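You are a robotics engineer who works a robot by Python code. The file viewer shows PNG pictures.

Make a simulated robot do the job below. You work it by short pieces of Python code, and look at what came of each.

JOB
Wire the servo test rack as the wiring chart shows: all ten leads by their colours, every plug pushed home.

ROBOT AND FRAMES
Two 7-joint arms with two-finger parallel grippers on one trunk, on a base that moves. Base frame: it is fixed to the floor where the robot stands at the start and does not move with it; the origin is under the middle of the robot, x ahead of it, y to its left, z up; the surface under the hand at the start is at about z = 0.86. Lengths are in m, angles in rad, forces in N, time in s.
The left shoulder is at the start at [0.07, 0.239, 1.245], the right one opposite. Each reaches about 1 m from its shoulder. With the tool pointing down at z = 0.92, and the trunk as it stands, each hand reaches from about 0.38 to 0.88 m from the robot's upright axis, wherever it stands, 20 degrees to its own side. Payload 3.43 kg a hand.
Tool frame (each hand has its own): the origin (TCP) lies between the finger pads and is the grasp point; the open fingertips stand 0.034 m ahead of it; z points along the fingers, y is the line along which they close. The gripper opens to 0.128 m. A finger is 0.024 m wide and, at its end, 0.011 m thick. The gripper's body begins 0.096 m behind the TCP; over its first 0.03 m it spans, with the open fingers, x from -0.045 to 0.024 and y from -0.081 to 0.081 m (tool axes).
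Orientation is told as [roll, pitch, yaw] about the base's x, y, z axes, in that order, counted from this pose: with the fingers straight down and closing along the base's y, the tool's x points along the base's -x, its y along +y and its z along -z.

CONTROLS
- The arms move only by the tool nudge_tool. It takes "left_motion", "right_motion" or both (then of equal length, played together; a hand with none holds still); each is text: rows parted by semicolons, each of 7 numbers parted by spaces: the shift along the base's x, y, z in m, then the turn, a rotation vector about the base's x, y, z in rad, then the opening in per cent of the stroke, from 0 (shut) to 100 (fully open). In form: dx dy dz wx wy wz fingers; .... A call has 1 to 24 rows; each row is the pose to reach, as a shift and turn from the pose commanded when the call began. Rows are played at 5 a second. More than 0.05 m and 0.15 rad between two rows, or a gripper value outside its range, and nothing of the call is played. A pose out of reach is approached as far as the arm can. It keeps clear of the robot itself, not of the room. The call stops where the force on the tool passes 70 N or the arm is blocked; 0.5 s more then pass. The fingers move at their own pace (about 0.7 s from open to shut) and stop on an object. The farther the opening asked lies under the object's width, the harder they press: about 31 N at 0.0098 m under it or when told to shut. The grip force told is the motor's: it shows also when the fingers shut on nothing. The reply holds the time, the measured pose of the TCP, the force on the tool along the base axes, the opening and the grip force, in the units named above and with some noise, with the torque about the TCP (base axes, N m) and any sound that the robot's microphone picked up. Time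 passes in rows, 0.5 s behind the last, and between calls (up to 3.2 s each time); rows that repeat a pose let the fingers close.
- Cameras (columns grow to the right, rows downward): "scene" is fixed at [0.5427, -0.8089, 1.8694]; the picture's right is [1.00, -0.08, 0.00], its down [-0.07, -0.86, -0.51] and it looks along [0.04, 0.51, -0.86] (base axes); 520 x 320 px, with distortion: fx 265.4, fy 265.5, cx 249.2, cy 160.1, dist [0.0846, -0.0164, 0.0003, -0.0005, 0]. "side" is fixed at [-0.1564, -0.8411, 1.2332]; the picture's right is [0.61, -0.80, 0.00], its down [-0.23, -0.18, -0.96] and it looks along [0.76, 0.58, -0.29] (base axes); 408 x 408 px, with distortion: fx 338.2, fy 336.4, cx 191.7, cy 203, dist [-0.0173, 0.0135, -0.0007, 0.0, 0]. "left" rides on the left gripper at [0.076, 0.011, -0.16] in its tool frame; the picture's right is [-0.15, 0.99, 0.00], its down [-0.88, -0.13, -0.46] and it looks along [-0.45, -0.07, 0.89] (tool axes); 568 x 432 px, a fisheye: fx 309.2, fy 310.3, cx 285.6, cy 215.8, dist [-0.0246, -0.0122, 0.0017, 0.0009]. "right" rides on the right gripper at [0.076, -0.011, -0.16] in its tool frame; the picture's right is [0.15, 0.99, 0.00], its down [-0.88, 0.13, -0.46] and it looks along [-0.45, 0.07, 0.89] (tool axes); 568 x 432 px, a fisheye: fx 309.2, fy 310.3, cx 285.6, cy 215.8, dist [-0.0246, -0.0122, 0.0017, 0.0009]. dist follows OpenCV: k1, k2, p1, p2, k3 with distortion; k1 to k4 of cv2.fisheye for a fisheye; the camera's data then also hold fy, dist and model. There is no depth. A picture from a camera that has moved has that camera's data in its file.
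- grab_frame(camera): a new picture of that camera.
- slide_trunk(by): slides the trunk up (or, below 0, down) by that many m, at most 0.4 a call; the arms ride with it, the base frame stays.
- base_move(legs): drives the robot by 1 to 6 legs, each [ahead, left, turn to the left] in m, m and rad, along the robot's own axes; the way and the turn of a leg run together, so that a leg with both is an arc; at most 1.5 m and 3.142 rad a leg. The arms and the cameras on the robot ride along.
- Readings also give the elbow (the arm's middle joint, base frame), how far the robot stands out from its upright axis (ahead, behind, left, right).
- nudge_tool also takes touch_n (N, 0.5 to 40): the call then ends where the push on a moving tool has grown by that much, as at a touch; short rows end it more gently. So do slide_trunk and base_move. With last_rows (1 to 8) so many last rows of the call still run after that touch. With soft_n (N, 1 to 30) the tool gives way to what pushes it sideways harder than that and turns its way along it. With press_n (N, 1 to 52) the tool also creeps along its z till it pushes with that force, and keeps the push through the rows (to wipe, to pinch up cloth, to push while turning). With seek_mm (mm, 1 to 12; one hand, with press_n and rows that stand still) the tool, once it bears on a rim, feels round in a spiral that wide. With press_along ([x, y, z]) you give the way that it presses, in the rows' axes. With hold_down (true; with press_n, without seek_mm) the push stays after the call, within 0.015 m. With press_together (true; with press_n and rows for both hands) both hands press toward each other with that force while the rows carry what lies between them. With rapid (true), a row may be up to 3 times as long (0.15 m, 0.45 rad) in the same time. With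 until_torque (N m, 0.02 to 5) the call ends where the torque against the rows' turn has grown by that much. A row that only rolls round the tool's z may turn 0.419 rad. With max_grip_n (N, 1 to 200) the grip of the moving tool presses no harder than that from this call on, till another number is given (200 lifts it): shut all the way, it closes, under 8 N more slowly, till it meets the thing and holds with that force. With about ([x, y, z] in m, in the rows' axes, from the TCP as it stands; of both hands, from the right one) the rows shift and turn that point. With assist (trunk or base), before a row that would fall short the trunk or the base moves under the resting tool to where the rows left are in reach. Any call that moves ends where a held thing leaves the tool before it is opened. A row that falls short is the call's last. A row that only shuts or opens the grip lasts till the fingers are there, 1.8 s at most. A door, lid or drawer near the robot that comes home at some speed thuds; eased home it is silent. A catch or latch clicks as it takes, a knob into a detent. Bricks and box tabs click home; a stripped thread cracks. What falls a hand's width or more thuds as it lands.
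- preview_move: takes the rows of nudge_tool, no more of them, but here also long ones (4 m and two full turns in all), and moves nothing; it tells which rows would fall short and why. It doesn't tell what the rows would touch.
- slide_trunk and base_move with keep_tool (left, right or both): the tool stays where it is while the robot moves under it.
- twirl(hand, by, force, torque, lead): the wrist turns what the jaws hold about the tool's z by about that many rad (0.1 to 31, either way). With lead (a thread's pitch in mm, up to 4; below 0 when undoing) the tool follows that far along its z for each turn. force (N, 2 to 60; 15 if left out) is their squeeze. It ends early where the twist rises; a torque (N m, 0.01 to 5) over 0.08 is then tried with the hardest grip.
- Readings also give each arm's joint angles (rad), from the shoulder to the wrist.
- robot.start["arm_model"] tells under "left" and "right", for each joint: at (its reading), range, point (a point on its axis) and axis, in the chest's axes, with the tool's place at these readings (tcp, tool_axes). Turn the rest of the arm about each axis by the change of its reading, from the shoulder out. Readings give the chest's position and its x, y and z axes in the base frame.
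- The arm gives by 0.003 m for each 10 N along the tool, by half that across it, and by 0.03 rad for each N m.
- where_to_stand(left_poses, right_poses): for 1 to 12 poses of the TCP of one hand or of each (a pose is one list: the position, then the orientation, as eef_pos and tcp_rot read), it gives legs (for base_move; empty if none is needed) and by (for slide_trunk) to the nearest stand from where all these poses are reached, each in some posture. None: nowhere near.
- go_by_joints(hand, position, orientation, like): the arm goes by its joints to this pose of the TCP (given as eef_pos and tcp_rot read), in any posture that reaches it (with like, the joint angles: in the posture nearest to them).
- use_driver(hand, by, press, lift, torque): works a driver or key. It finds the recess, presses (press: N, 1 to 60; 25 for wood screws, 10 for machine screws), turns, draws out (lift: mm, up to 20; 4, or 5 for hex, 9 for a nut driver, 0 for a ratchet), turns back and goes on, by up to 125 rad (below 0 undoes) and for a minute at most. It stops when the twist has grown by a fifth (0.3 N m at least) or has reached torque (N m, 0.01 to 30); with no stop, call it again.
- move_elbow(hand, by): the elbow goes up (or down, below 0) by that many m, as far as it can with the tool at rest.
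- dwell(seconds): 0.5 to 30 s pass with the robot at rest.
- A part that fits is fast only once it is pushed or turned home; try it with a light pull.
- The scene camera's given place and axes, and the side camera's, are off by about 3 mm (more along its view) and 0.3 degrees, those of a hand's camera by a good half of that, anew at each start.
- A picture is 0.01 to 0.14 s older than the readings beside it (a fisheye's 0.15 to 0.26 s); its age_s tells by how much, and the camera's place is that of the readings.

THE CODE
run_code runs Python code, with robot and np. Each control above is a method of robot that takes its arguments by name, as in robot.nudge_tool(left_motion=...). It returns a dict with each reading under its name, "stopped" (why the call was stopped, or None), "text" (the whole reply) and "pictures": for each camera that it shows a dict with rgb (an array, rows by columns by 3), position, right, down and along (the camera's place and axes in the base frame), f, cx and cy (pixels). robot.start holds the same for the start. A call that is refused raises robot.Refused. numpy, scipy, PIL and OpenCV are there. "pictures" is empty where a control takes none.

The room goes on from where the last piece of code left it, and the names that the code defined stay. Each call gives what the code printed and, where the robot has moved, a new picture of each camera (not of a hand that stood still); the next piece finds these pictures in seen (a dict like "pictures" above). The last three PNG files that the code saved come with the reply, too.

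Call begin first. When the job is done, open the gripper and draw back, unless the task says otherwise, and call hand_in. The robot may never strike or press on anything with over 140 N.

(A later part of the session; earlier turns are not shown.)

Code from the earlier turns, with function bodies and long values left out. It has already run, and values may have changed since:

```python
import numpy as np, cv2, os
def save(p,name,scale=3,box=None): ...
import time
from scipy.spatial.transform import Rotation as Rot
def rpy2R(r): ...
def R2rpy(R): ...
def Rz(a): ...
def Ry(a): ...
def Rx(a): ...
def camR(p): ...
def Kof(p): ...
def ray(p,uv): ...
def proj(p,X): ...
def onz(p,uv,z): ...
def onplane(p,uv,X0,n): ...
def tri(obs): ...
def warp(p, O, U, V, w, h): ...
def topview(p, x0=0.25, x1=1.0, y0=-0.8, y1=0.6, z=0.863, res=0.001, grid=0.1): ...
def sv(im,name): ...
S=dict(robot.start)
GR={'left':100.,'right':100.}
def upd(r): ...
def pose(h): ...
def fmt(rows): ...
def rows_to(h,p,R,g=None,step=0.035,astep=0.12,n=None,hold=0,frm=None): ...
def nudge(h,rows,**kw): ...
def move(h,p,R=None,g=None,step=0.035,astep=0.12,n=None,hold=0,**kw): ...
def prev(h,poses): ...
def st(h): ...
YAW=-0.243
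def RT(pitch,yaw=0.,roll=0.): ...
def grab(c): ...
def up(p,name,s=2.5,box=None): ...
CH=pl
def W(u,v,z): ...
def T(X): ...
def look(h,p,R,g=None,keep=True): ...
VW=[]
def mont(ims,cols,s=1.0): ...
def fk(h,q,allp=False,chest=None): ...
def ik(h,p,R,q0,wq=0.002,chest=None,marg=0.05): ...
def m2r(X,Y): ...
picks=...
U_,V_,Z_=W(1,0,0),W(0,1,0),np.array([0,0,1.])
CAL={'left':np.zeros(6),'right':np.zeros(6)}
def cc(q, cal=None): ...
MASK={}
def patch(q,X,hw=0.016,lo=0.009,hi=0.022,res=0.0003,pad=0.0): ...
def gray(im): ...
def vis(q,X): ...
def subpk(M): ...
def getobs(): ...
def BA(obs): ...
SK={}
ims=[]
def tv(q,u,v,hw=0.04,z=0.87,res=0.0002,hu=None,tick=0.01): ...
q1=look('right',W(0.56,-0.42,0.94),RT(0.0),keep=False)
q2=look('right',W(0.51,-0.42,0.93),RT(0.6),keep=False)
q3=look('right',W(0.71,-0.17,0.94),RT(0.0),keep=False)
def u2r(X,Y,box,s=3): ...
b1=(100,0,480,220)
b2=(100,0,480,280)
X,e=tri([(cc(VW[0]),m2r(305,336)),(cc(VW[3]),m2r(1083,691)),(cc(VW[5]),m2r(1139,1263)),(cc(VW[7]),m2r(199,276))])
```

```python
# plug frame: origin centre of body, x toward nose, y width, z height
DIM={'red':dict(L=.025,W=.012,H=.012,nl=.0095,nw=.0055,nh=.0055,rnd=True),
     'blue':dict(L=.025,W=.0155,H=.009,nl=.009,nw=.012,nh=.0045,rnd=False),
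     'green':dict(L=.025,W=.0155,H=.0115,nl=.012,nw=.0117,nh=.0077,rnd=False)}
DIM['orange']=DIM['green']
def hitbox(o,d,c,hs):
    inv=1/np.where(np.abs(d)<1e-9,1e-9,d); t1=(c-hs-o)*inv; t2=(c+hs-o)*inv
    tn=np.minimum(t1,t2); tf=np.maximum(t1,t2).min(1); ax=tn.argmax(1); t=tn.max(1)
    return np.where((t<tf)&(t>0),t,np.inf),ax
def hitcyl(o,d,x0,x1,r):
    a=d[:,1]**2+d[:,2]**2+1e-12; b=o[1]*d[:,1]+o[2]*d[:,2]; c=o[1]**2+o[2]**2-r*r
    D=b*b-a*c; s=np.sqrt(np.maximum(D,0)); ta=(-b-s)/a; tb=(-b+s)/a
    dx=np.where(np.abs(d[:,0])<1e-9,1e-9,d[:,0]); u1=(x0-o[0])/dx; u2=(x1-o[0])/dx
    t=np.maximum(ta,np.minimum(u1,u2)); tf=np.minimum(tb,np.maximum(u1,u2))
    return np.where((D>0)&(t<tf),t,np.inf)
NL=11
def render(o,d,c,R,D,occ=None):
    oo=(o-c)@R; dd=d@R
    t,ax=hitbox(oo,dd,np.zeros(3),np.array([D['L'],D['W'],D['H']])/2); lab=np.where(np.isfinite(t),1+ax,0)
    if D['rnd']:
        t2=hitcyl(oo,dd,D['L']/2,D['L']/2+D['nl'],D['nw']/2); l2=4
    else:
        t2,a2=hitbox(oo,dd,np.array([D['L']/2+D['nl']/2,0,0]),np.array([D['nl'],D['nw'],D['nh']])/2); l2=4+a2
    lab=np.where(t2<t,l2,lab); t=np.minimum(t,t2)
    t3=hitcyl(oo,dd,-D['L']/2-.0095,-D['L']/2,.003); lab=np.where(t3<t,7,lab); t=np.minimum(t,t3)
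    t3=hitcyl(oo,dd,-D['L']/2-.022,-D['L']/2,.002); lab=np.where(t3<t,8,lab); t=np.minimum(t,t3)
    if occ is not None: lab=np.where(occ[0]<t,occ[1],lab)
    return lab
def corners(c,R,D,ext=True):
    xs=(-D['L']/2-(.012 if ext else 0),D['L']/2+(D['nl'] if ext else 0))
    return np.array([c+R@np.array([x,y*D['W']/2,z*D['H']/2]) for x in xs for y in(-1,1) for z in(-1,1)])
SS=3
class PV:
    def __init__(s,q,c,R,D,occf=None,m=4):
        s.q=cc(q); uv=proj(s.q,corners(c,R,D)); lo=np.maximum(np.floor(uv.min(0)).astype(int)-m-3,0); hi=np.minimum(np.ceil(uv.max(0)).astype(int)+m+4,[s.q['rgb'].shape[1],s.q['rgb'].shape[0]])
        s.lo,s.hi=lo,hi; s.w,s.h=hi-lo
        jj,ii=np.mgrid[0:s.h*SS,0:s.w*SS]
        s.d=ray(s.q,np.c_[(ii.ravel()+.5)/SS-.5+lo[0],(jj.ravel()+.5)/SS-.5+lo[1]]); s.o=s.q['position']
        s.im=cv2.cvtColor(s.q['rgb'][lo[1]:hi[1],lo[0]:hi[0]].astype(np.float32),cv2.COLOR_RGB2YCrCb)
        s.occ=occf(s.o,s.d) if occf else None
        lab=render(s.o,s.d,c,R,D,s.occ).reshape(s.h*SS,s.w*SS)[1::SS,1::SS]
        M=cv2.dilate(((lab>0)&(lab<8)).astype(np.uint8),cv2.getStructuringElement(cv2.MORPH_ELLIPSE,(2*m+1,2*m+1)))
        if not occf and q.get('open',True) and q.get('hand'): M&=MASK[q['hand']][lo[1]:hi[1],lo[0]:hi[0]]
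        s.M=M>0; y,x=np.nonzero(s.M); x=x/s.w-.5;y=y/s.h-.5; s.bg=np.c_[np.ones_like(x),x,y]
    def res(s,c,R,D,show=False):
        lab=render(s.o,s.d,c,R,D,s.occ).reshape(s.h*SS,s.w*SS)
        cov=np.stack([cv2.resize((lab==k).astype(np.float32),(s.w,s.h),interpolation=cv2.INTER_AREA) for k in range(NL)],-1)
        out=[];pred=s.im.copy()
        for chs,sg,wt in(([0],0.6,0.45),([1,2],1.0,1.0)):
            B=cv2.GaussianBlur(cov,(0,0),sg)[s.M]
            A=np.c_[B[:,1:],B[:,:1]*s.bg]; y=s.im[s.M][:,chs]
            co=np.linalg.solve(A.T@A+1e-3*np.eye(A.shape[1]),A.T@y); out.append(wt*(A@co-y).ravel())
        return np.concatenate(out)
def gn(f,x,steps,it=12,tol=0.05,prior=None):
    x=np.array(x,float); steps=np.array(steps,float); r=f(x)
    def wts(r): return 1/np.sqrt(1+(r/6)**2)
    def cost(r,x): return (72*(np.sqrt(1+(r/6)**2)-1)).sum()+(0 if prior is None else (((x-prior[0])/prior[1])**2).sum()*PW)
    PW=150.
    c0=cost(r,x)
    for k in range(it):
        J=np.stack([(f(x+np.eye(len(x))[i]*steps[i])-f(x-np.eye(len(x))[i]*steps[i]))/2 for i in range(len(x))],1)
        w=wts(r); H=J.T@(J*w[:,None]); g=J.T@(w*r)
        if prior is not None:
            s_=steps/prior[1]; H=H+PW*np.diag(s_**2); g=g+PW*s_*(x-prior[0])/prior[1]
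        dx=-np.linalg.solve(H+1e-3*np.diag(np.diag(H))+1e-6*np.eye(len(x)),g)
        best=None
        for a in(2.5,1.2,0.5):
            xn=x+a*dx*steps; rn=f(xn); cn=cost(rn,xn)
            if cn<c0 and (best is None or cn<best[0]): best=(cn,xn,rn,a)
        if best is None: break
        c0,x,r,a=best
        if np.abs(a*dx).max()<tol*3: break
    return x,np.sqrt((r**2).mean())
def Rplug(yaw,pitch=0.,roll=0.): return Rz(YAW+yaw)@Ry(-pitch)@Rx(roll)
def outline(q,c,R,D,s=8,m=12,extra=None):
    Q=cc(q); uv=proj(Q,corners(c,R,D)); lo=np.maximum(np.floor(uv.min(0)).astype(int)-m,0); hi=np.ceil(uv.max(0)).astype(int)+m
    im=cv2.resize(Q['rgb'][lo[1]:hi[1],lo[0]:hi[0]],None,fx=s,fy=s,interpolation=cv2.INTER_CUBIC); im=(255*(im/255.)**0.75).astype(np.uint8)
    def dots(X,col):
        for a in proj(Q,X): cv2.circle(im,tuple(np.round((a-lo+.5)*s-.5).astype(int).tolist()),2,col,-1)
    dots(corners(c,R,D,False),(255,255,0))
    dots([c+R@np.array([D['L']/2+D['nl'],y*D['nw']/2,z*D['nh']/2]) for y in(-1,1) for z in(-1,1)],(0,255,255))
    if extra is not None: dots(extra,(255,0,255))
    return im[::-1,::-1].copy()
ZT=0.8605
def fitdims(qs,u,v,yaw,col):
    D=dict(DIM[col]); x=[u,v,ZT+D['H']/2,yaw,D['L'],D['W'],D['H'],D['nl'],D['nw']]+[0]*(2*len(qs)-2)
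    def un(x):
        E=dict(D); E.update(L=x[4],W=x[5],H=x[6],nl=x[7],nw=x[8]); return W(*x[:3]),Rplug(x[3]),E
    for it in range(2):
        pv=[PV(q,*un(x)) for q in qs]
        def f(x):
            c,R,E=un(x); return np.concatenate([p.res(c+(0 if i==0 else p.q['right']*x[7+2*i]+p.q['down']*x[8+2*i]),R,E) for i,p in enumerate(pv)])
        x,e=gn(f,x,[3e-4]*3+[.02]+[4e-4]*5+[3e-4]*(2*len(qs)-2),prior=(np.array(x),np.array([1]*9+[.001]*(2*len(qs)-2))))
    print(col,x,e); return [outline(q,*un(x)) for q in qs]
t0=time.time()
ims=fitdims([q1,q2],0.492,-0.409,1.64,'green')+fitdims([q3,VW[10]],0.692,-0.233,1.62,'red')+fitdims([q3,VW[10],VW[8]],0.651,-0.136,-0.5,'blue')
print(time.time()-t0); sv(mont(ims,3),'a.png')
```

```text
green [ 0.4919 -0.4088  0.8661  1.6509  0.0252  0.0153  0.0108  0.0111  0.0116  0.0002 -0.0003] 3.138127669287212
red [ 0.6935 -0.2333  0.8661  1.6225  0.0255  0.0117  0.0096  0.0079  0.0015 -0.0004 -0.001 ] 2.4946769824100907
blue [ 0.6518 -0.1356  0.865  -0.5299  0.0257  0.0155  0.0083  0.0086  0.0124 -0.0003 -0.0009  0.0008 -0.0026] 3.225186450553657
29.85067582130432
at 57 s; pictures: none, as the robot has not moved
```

View /workdir/runs/start0/a.png

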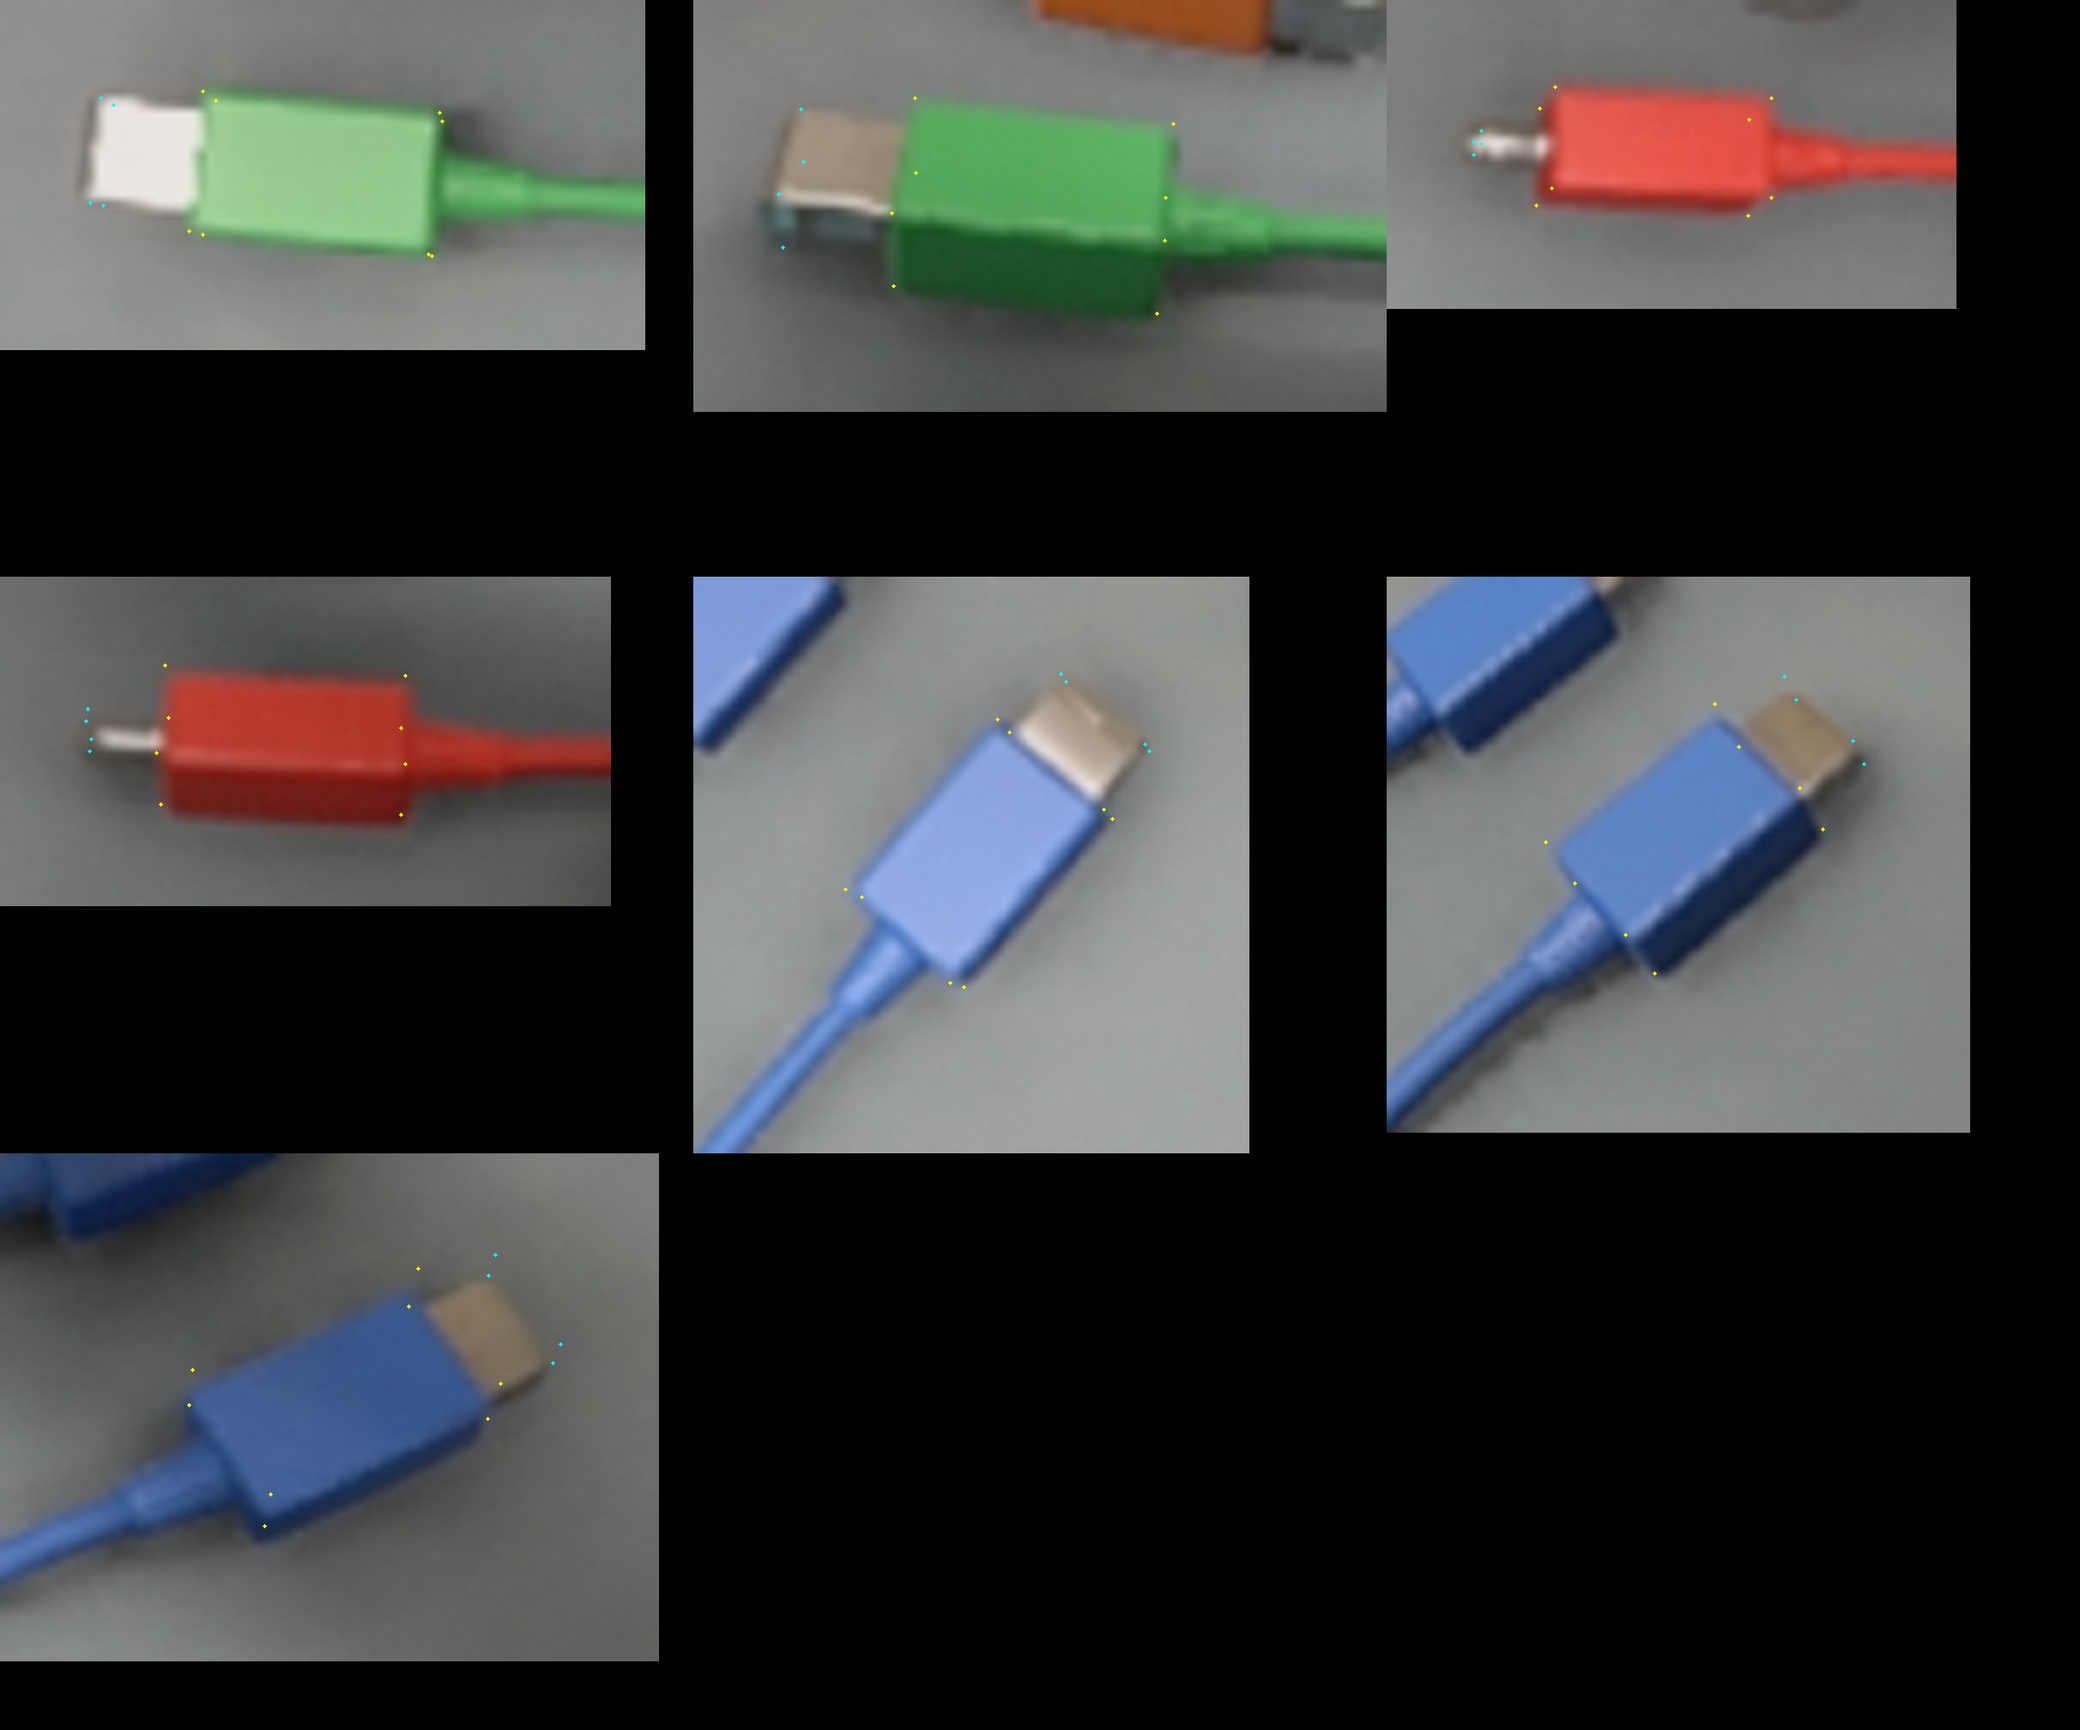

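```python
DIM['green'].update(L=.025,W=.015,H=.011,nl=.012,nw=.0117,nh=.0077)
DIM['red'].update(L=.025,W=.0115,H=.010,nl=.009,nw=.0055,nh=.0055)
DIM['blue'].update(L=.025,W=.015,H=.008,nl=.009,nw=.012,nh=.0045)
def shot(h):
    q=grab(h); q['tcp']=pose(h); q['hand']=h; q['w']=S[h+'_gripper_width']; return q
qa=look('right',W(0.67,-0.23,0.96),RT(0.3,0.6),g=20,keep=False); st('right')
upd(robot.dwell(seconds=1.0)); qb=shot('right'); st('right')
upd(robot.dwell(seconds=1.0)); qc=shot('right'); st('right')
def fitflat(q,u,v,yaw,col,H=None,occf=None,its=2,D=None):
    D=D or DIM[col]; x=np.array([u,v,yaw]); z=ZT+D['H']/2
    un=lambda x:(W(x[0],x[1],z),Rplug(x[2]),D)
    for it in range(its):
        pv=PV(q,*un(x),occf=occf); x,e=gn(lambda x:pv.res(*un(x)),x,[3e-4,3e-4,.02])
    return x,e,outline(q,*un(x))
for q in(qa,qb,qc): print(fitflat(q,0.652,-0.1356,-0.53,'blue')[:2])
def fingerpic(q,s=6):
    p,R=q['tcp']; w=q['w']; Q=cc(q); box=(190,130,380,300)
    im=cv2.resize(q['rgb'][box[1]:box[3],box[0]:box[2]],None,fx=s,fy=s,interpolation=cv2.INTER_CUBIC); im=(255*(im/255.)**0.55).astype(np.uint8)
    for sg in(-1,1):
        for z in(0.034,0.024,0.014,0.004,-0.016):
            for x in(-0.012,0.012):
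                for y in(0,0.011):
                    a=proj(Q,p+R@np.array([x,sg*(w/2+y),z]))[0]
                    cv2.circle(im,tuple(np.round((a-box[:2]+.5)*s-.5).astype(int).tolist()),2,(255,255,0) if z==0.034 else (0,255,255),-1)
    return im[::-1,::-1].copy()
sv(fingerpic(qc),'a.png')
```

```text
right pos [0.5941, -0.3831, 0.9581] rot [-0.003, -0.296, 0.359] F [0.1, -1.0, -0.2] T [-0.01, -0.01, 0.03] w 0.0252 gf 0.1 q [1.107, 1.141, -1.19, 1.943, -1.885, 1.319, -2.724] elb [0.2628, -0.6166, 1.1858]
right pos [0.5936, -0.3834, 0.9582] rot [-0.001, -0.296, 0.359] F [-0.4, 0.7, -0.6] T [-0.02, 0.0, 0.01] w 0.0252 gf 0.1 q [1.107, 1.141, -1.19, 1.943, -1.885, 1.321, -2.724] elb [0.2628, -0.6166, 1.1858]
right pos [0.5937, -0.3834, 0.9582] rot [-0.001, -0.296, 0.359] F [0.0, 0.0, 0.1] T [0.04, 0.0, -0.03] w 0.0252 gf 0.1 q [1.107, 1.141, -1.19, 1.943, -1.885, 1.321, -2.724] elb [0.2628, -0.6166, 1.1858]
(array([ 0.6489, -0.1346, -0.55  ]), np.float64(3.8845661945343126))
(array([ 0.6496, -0.1344, -0.547 ]), np.float64(3.9478773652938424))
(array([ 0.6496, -0.1345, -0.547 ]), np.float64(3.607984081589453))
at 61 s; pictures: scene, right, side, a.png
```

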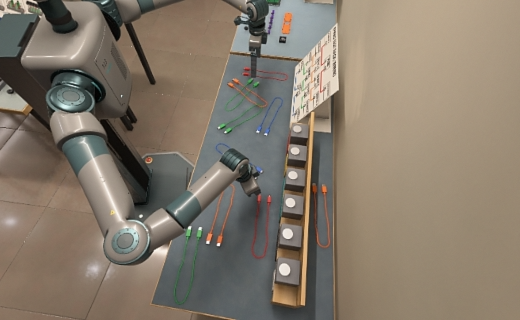

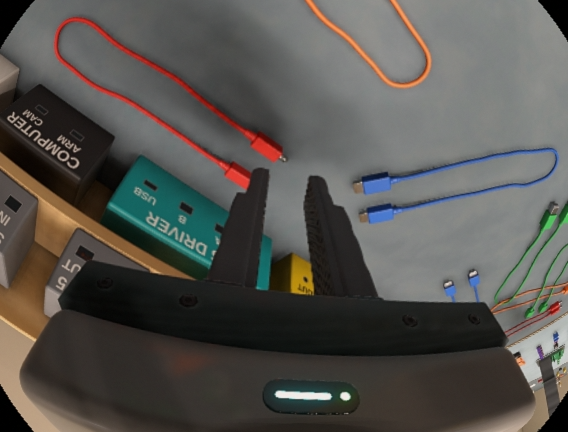

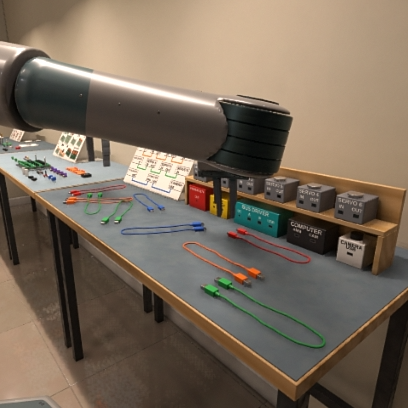

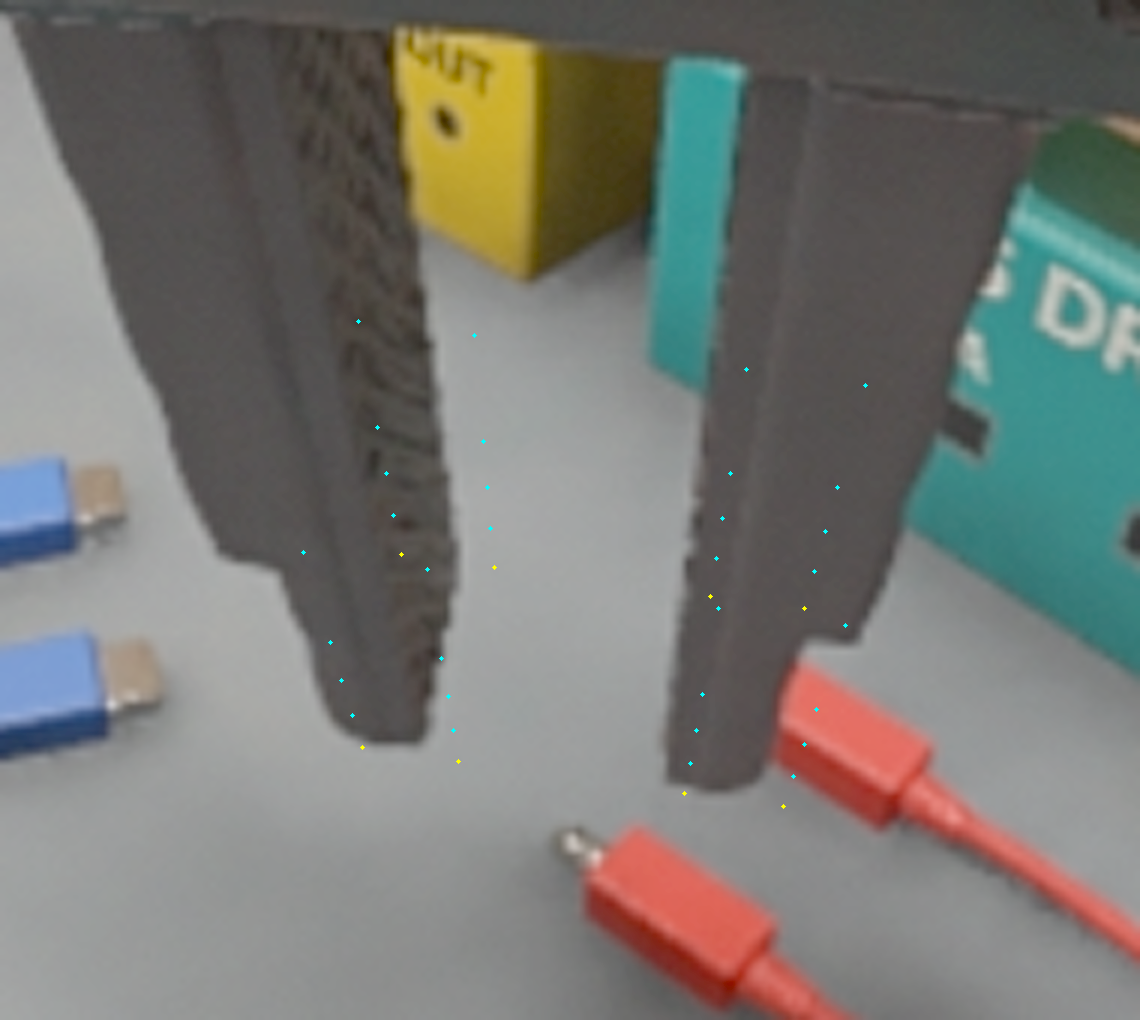

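```python
CAL_BA={k:v.copy() for k,v in CAL.items()}
CAL={'left':np.zeros(6),'right':np.zeros(6)}
def tipcrop(q,sg,s=10,hw=22):
    p,R=q['tcp']; w=q['w']; Q=cc(q); c=proj(Q,p+R@np.array([0.003,sg*(w/2+.003),0.032]))[0].round().astype(int)
    box=(c[0]-hw,c[1]-hw-4,c[0]+hw,c[1]+hw+4)
    im=cv2.resize(q['rgb'][box[1]:box[3],box[0]:box[2]],None,fx=s,fy=s,interpolation=cv2.INTER_CUBIC); im=(255*(im/255.)**0.55).astype(np.uint8)
    for z in(0.034,0.024,0.014):
        for x in(-0.012,0.012):
            for y in(0,0.011):
                a=proj(Q,p+R@np.array([x,sg*(w/2+y),z]))[0]
                cv2.circle(im,tuple(np.round((a-box[:2]+.5)*s-.5).astype(int).tolist()),2,(255,255,0) if z==0.034 else (0,255,255),-1)
    return im[::-1,::-1].copy()
VW[14]['w']=0.1279; VW[3]['w']=0.1279
CH['hand']='left'; CH['w']=0.0; CH['tcp']=(np.array([0.7448, 0.1903, 1.0816]),rpy2R([0.002, -0.899, -0.242]))
q1['w']=0.1279
sv(mont([tipcrop(qc,1),tipcrop(qc,-1),tipcrop(q1,1),tipcrop(q1,-1),tipcrop(CH,1),tipcrop(CH,-1),tipcrop(VW[3],1),tipcrop(VW[3],-1)],4),'a.png')
for q in (qc,q1,VW[3],CH):
    p,R=q['tcp']; print((q['position']-p)@R, R.T@q['along'],R.T@q['right'])
```

```text
[ 0.0759 -0.0114 -0.1599] [-0.4511  0.0668  0.8899] [ 0.1458  0.9893 -0.0004]
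[ 0.076  -0.0114 -0.1597] [-0.4504  0.0672  0.8904] [ 0.1475  0.9891 -0.0001]
[ 0.0771  0.0119 -0.1606] [-0.4513 -0.0669  0.8898] [-0.1474  0.989  -0.0004]
[ 0.0756  0.0112 -0.1607] [-0.448  -0.0682  0.8915] [-0.1482  0.989   0.0011]
at 61 s; pictures: a.png
```

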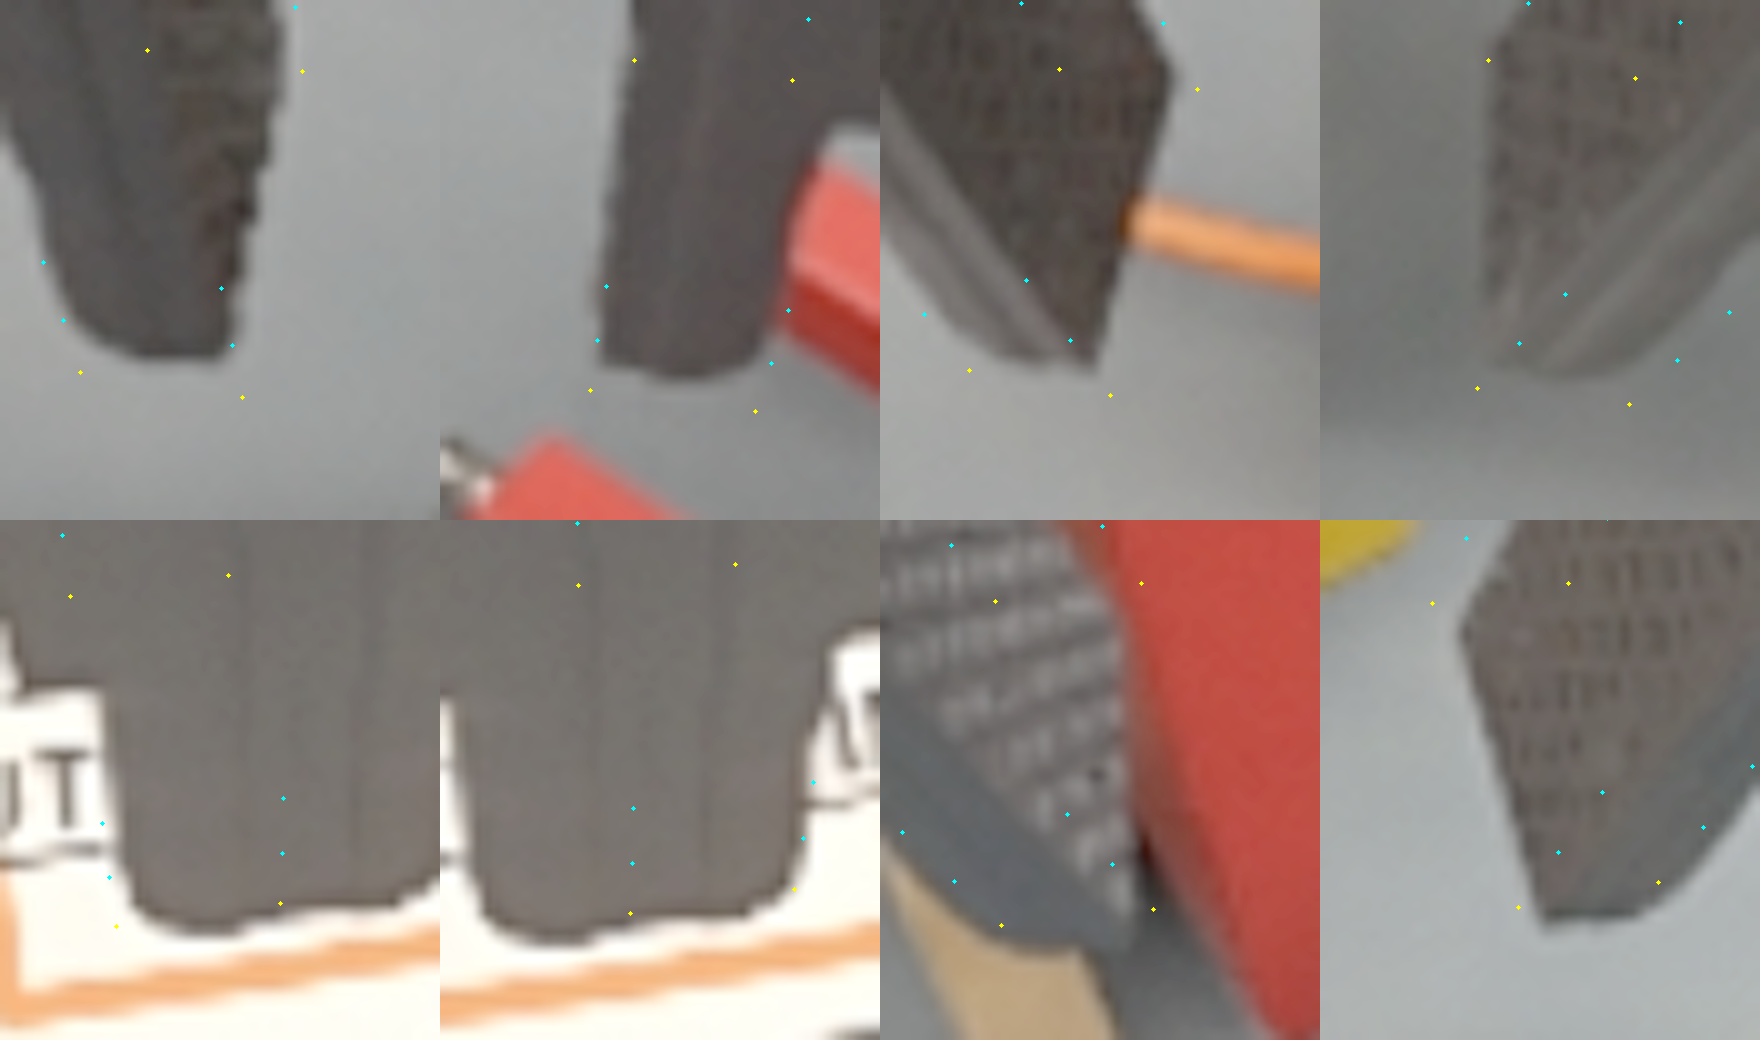

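```python
CAL={'right':np.array([-0.0003,-0.001,-0.0005,0,0,0]),'left':np.array([0.0003,0.0014,0.001,-0.002,0,0.002])}
move('right',W(0.62,-0.28,1.08),RT(0.3,0.0))
move('right',W(0.56,-0.30,1.20),RT(0.3,0.0)); st('right')
q=np.array(S['right_joint angles']); q[4]+=np.pi; q[5]*=-1; q[6]+=np.pi
p,R=pose('right'); print(q,fk('right',q)[0],p)
try:
    r=upd(robot.go_by_joints(hand='right',position=list(p),orientation=list(R2rpy(R)),like=list(q))); print(r['text'])
except robot.Refused as e: print('refused',e)
```

```text
right pos [0.4708, -0.4254, 1.1992] rot [-0.001, -0.3, -0.241] F [-0.6, 0.3, 0.3] T [-0.04, 0.0, 0.0] w 0.0252 gf 0.1 q [1.468, 1.292, -0.913, 2.236, -1.532, 1.908, -2.005] elb [0.214, -0.6445, 1.2695]
[ 1.468   1.292  -0.913   2.236   1.6096 -1.908   1.1366] [ 0.4669 -0.4231  1.2013] [ 0.4708 -0.4254  1.1992]
refused it found no way there; nothing moved
at 65 s; pictures: scene, right, side
```

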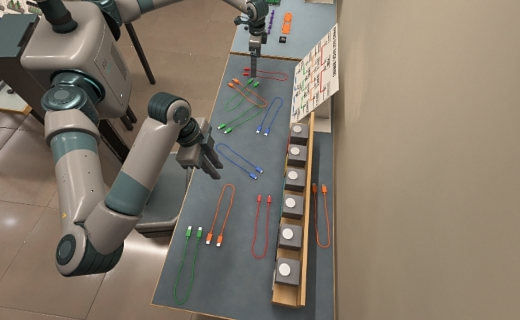

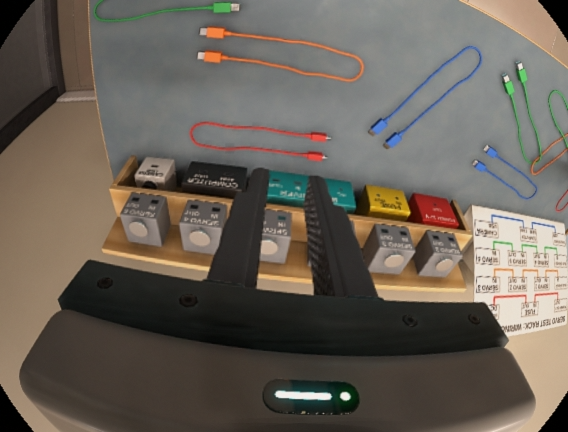

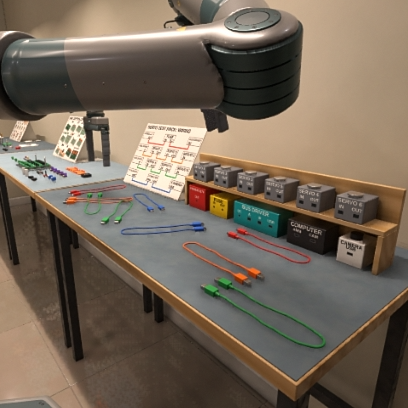

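```python
def gojoints(h,q):
    p,R=fk(h,q)
    r=upd(robot.go_by_joints(hand=h,position=[float(a) for a in p],orientation=[float(a) for a in R2rpy(R)],like=[float(a) for a in q]))
    if r['stopped']: print('STOP',r['stopped'])
    st(h); return r
q0=np.array(S['right_joint angles'])
way=[]
for a in [(-1.53,1.0,-2.0),(-1.53,0.25,-2.0),(0.04,0.0,-0.43),(1.61,-0.25,1.14),(1.61,-1.0,1.14),(1.61,-1.8,1.14)]:
    q=q0.copy(); q[4:]=a; way.append(q); print(fk('right',q)[0])
try:
    for q in way: gojoints('right',q)
except robot.Refused as e: print('refused',e)
```

```text
[ 0.5529 -0.2701  1.3109]
[ 0.5347 -0.2197  1.4753]
[ 0.5104 -0.2253  1.5288]
[ 0.5349 -0.2199  1.4755]
[ 0.5533 -0.2704  1.3112]
[ 0.4819 -0.4029  1.2058]
right pos [0.5539, -0.2698, 1.3117] rot [0.919, -0.628, -0.427] F [-0.1, 0.2, 0.1] T [-0.02, -0.01, 0.01] w 0.0252 gf 0.0 q [1.293, 1.239, -0.681, 2.248, -1.555, 1.098, -1.981] elb [0.2279, -0.6395, 1.2493]
right pos [0.5358, -0.2193, 1.4752] rot [1.846, -0.691, -0.808] F [-0.4, -0.7, 0.6] T [0.0, -0.02, 0.0] w 0.0252 gf 0.0 q [1.124, 1.143, -0.438, 2.248, -1.609, 0.482, -1.974] elb [0.2551, -0.6212, 1.2113]
right pos [0.5115, -0.2254, 1.5285] rot [-2.142, 0.65, 2.216] F [-0.7, -0.7, 0.0] T [-0.02, -0.02, 0.01] w 0.0252 gf 0.0 q [1.529, 1.299, -0.962, 2.241, -0.003, -0.007, -0.368] elb [0.2123, -0.6449, 1.2722]
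right pos [0.5347, -0.2201, 1.4738] rot [1.842, -0.691, -0.808] F [-0.7, 0.4, 0.2] T [-0.01, 0.0, 0.01] w 0.0252 gf 0.1 q [1.588, 1.306, -1.023, 2.238, 1.606, -0.236, 1.173] elb [0.2095, -0.6466, 1.2744]
right pos [0.5544, -0.2711, 1.3005] rot [0.923, -0.632, -0.431] F [0.3, 0.3, 1.6] T [0.0, 0.0, 0.03] w 0.0252 gf 0.0 q [1.564, 1.318, -1.033, 2.257, 1.609, -0.953, 1.157] elb [0.2041, -0.6487, 1.2753]
right pos [0.4809, -0.4007, 1.2] rot [0.101, -0.349, -0.248] F [-0.2, 0.9, -0.6] T [-0.06, -0.04, 0.02] w 0.0252 gf 0.0 q [1.449, 1.293, -0.888, 2.255, 1.609, -1.805, 1.154] elb [0.2159, -0.6419, 1.2659]
at 80 s; pictures: scene, right, side
```

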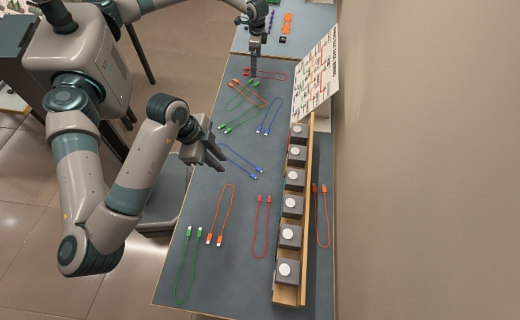

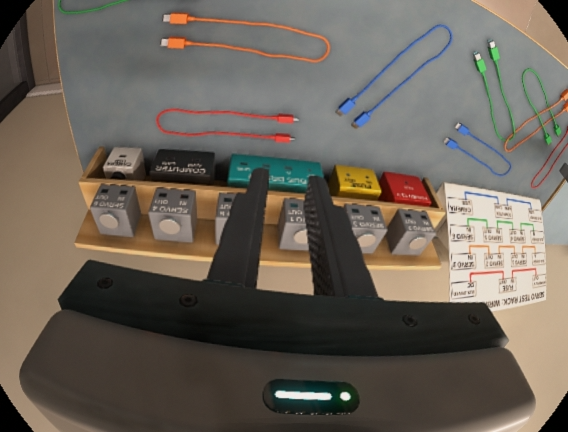

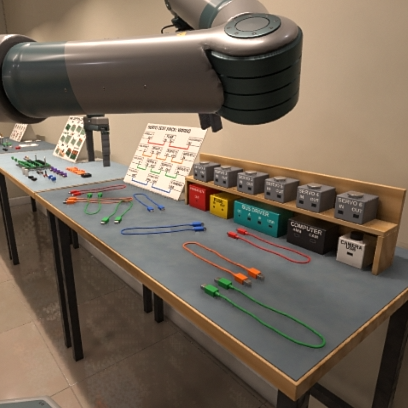

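```python
TH=0.3
def settle(s=0.8): return upd(robot.dwell(seconds=s))
def pct(w): return float(np.clip(w/0.128*100,0,100))
def tip2tcp(X,R): return np.array(X)-0.034*R[:,2]
def tip(h): p,R=pose(h); return p+0.034*R[:,2]
def fine(h,p,R,g=None,tol=0.0004,atol=0.004,n=3,**kw):
    for i in range(n):
        move(h,p,R,g=g,hold=2,**kw); settle(0.5)
        a,B=pose(h); e=np.linalg.norm((a+0.034*B[:,2])-(p+0.034*R[:,2])); ea=Rot.from_matrix(B@R.T).magnitude()
        if e<tol and ea<atol: break
    return e,ea
def fingers_occ(q):
    p,R=q['tcp']; w=q['w']
    def f(o,d):
        oo=(o-p)@R; dd=d@R; t=np.full(len(d),np.inf); lab=np.zeros(len(d),int)
        for sg,l in((1,9),(-1,10)):
            for c,hs in(((0,sg*(w/2+.0058),-0.03),(.0115,.0053,.064)),((0,sg*(w/2+.0085),-0.045),(.0115,.008,.05))):
                t2,_=hitbox(oo,dd,np.array(c),np.array(hs)); lab=np.where(t2<t,l,lab); t=np.minimum(t,t2)
        return t,lab
    return f
def body_pts(p,R):
    L=[(x,y,z) for x in(-.045,.024) for y in(-.081,.081) for z in(-.096,-.126)]+[(0.095,0,-0.15),(0.06,0,-0.14)]
    return T(p+np.array(L)@R.T)
def grasp_pose(x,col,roll=0.,th=None,back=0.004,clr=0.001):
    th=TH if th is None else th
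    R=RT(th,x[2],roll); d=Rplug(x[2])[:,0]
    X=W(x[0],x[1],ZT+clr+0.012*np.sin(th)+abs(np.sin(roll))*0.018)-back*d
    return tip2tcp(X,R),R
def hover(h,x,col,roll=0.,dz=0.03,th=None,open_=0.012):
    p,R=grasp_pose(x,col,roll,th); fine(h,p+[0,0,dz],R,g=pct(DIM[col]['W']+open_),tol=0.0015,atol=0.02,n=2); settle(0.5)
    q=shot(h); q['open']=False
    x2,e,im=fitflat(q,*x,col,occf=fingers_occ(q)); print('plug',x2,'rms %.1f'%e,'shift',(x2-np.array(x)))
    return x2,q,im
x=np.array([0.692,-0.235,1.62])
p,R=grasp_pose(x,'red',-0.08); print(body_pts(p,R))
print(prev('right',[(p+[0,0,0.15]-0.04*U_,R),(p,R)]))
move('right',p+[0,0,0.15]-0.04*U_,R); st('right')
x,q,im=hover('right',x,'red',-0.08,dz=0.035); st('right'); sv(im,'a.png')
```

```text
[[ 0.7623 -0.2328  1.0098]
 [ 0.7604 -0.2417  1.0383]
 [ 0.6009 -0.2369  0.9974]
 [ 0.5989 -0.2458  1.026 ]
 [ 0.7656 -0.2986  0.9894]
 [ 0.7636 -0.3075  1.0179]
 [ 0.6041 -0.3027  0.977 ]
 [ 0.6021 -0.3117  1.0056]
 [ 0.6846 -0.3845  1.0136]
 [ 0.6836 -0.3481  1.0145]]
every row is in reach
right pos [0.5713, -0.4003, 1.0491] rot [-0.08, -0.3, 1.374] F [0.1, -0.5, -0.5] T [-0.02, 0.02, -0.02] w 0.0252 gf 0.1 q [1.143, 1.185, -0.972, 1.857, 1.616, -1.527, -0.735] elb [0.247, -0.6264, 1.2015]
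plug [ 0.6921 -0.2342  1.6138] rms 3.6 shift [ 0.0001  0.0008 -0.0062]
right pos [0.6111, -0.4065, 0.9322] rot [-0.08, -0.302, 1.384] F [0.4, 0.3, 0.4] T [-0.01, 0.02, -0.01] w 0.0235 gf 0.0 q [1.012, 1.1, -1.058, 1.679, 1.508, -1.344, -0.878] elb [0.2658, -0.6086, 1.1576]
at 88 s; pictures: scene, right, side, a.png
```

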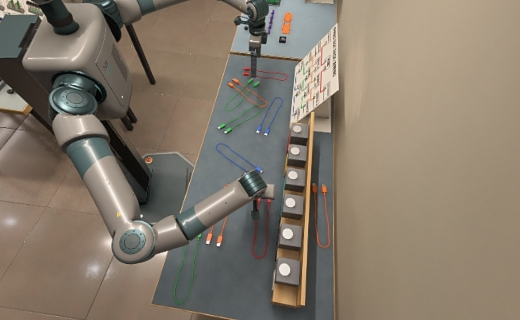

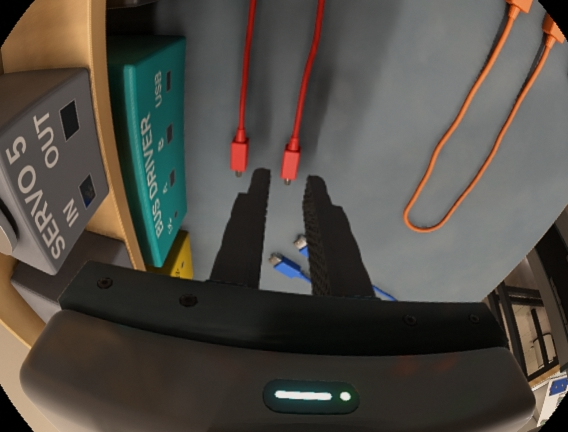

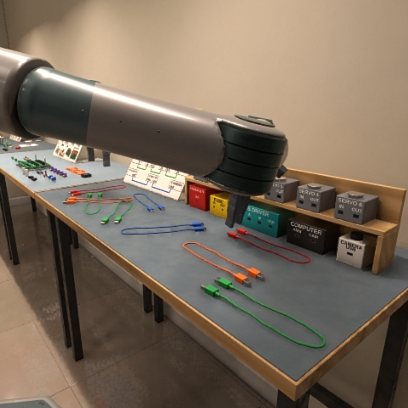

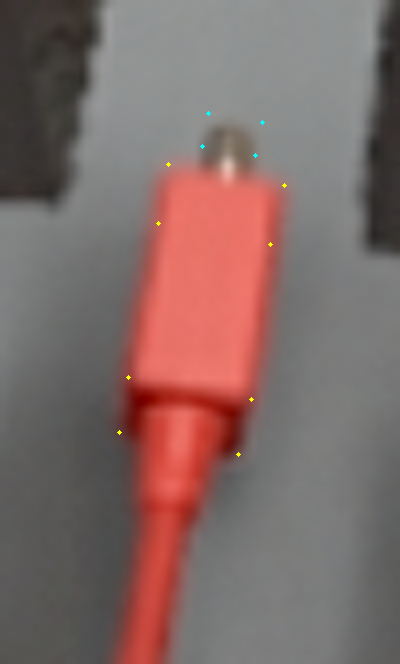

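```python
def touch(h,d,dist,step=0.0005,f=2.5,**kw):
    n=int(np.ceil(dist/step)); assert n<=24
    d=np.array(d,float)
    r=upd(robot.nudge_tool(**{h+'_motion':fmt([list(d*step*(i+1))+[0,0,0,GR[h]] for i in range(n)])},touch_n=f,**kw))
    return r
def low(h):
    p,R=pose(h); w=S[h+'_gripper_width']
    return min((p+R@np.array([x,y,0.034]))[2] for x in(-.012,.012) for y in(-w/2-.008,w/2+.008))
p,R=grasp_pose(x,'red',-0.08)
print(fine('right',p+[0,0,0.005],R)); print(low('right'))
r=touch('right',[0,0,-1],0.010); print(r['stopped']); st('right'); print(low('right'))
settle(0.6); print(S['right_mean force'],low('right'))
q=shot('right'); sv(fingerpic(q,5),'a.png')
```

```text
(np.float64(0.0017008273653346475), 0.002283652028453381)
0.8674866577095426
stopped in row 18 (right hand): the force on the tool changed by as much as was asked; the commanded pose now lies on the row's line, as far along as the tool got
right pos [0.6091, -0.4073, 0.8972] rot [-0.08, -0.295, 1.369] F [-0.1, -1.0, 0.8] T [0.0, 0.03, 0.03] w 0.0234 gf 0.0 q [0.956, 1.087, -1.07, 1.658, 1.47, -1.286, -0.881] elb [0.2633, -0.6072, 1.1424]
0.8597775812817554
[0.12, -0.79, 1.46] 0.8597775812817554
at 96 s; pictures: scene, right, side, a.png
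```

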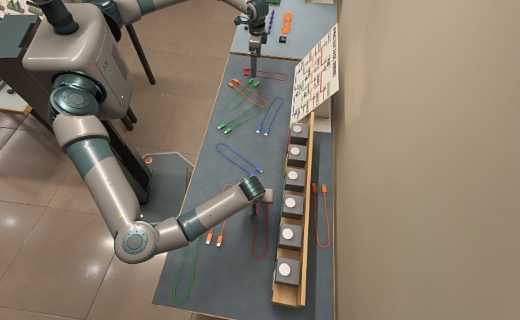

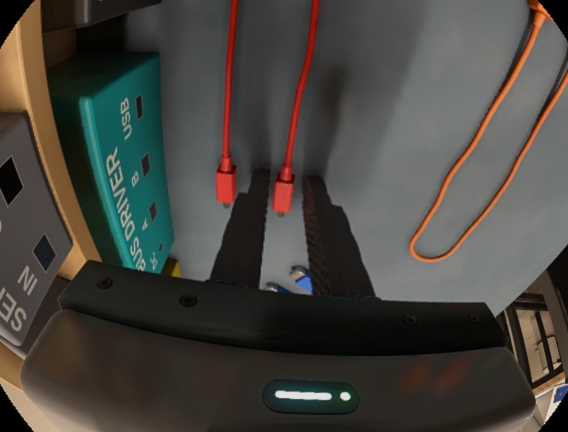

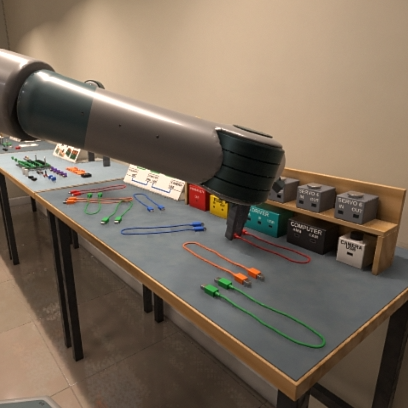

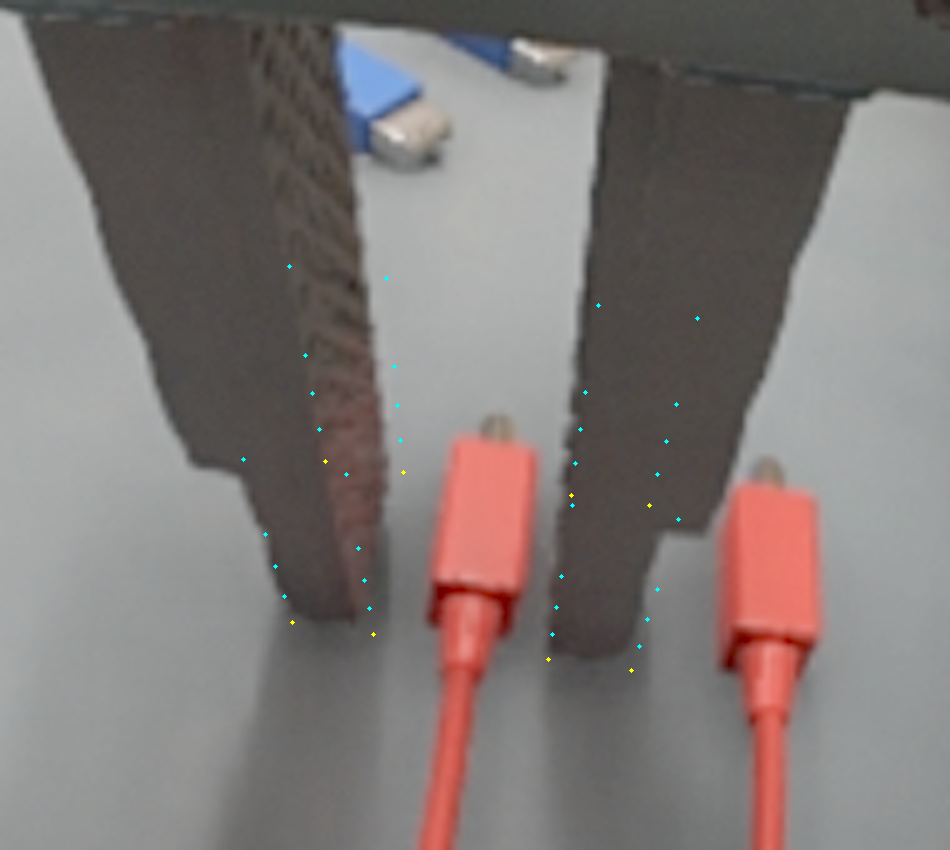

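```python
for qq in [q,qa,qb,qc]+VW[1:]:
    p,R=qq['tcp']; print(qq['hand'],((qq['position']-p)@R).round(4), (R.T@qq['along']).round(4),(R.T@qq['right']).round(4))
def rel(h,d,g=None,n=1,hold=0,w=(0,0,0),**kw):
    g=GR[h] if g is None else g; d=np.array(d,float); w=np.array(w,float)
    rows=[list(d*(i+1)/n)+list(w*(i+1)/n)+[g] for i in range(n)]
    return nudge(h,rows+[rows[-1]]*hold,**kw)
rel('right',[0,0,0.001],hold=1); print(low('right'))
rel('right',[0,0,0],g=0,hold=4); st('right'); settle(0.5); print(S['right_mean force'],low('right'))
qg=shot('right'); sv(fingerpic(qg,5),'a.png'); GP=pose('right')
```

```text
right [ 0.0757 -0.0102 -0.1598] [-0.4517  0.0667  0.8898] [0.1477 0.989  0.001 ]
right [ 0.0759 -0.0118 -0.1599] [-0.4517  0.069   0.8895] [ 0.147   0.9892 -0.0021]
right [ 0.0758 -0.0114 -0.1599] [-0.4511  0.0667  0.89  ] [ 0.1457  0.9894 -0.0004]
right [ 0.0759 -0.0114 -0.1599] [-0.4511  0.0668  0.8899] [ 0.1458  0.9893 -0.0004]
left [ 0.0763  0.0116 -0.1614] [-0.4514 -0.0648  0.89  ] [-0.1467  0.9892 -0.0024]
left [ 0.0771  0.0124 -0.1603] [-0.4517 -0.0659  0.8897] [-0.1454  0.9894 -0.0006]
left [ 0.0771  0.0119 -0.1606] [-0.4513 -0.0669  0.8898] [-0.1474  0.989  -0.0004]
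left [ 0.0775  0.0111 -0.1609] [-0.4496 -0.0665  0.8907] [-0.1449  0.9895  0.0008]
left [ 0.0784  0.0125 -0.1621] [-0.4488 -0.0682  0.8909] [-0.1463  0.9892  0.002 ]
right [ 0.0762 -0.013  -0.1596] [-0.4485  0.0677  0.8912] [ 0.145   0.9894 -0.0021]
right [ 0.0762 -0.0122 -0.1614] [-0.4489  0.0662  0.8911] [0.146  0.9893 0.0001]
right [ 0.0772 -0.0122 -0.16  ] [-0.451   0.0667  0.8901] [ 0.146   0.9893 -0.    ]
right [ 0.0757 -0.0109 -0.1587] [-0.4517  0.0671  0.8896] [ 0.1442  0.9895 -0.0013]
right [ 0.0766 -0.0127 -0.1584] [-0.4508  0.0665  0.8901] [ 0.1456  0.9893 -0.0002]
right [ 0.0752 -0.0117 -0.1572] [-0.4509  0.0687  0.8899] [ 0.1474  0.9891 -0.0017]
right [ 0.0759 -0.0127 -0.1609] [-0.4509  0.066   0.8901] [0.1459 0.9893 0.0006]
right [ 0.077  -0.0122 -0.1582] [-0.4524  0.0696  0.8892] [ 0.1486  0.9889 -0.0018]
right [ 0.076  -0.0107 -0.1585] [-0.4511  0.0665  0.8899] [0.1461 0.9892 0.0001]
right [ 0.0773 -0.0129 -0.1593] [-0.4508  0.0681  0.89  ] [ 0.1461  0.9893 -0.0016]
0.8603391088927504
right pos [0.6101, -0.4073, 0.8992] rot [-0.08, -0.297, 1.37] F [0.5, -0.1, -0.3] T [0.0, -0.03, -0.01] w 0.0108 gf 30.3 q [0.958, 1.087, -1.068, 1.658, 1.473, -1.288, -0.881] elb [0.2644, -0.6052, 1.1471]
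[0.27, -0.62, 0.04] 0.8620567357410536
at 99 s; pictures: scene, right, side, a.png
```

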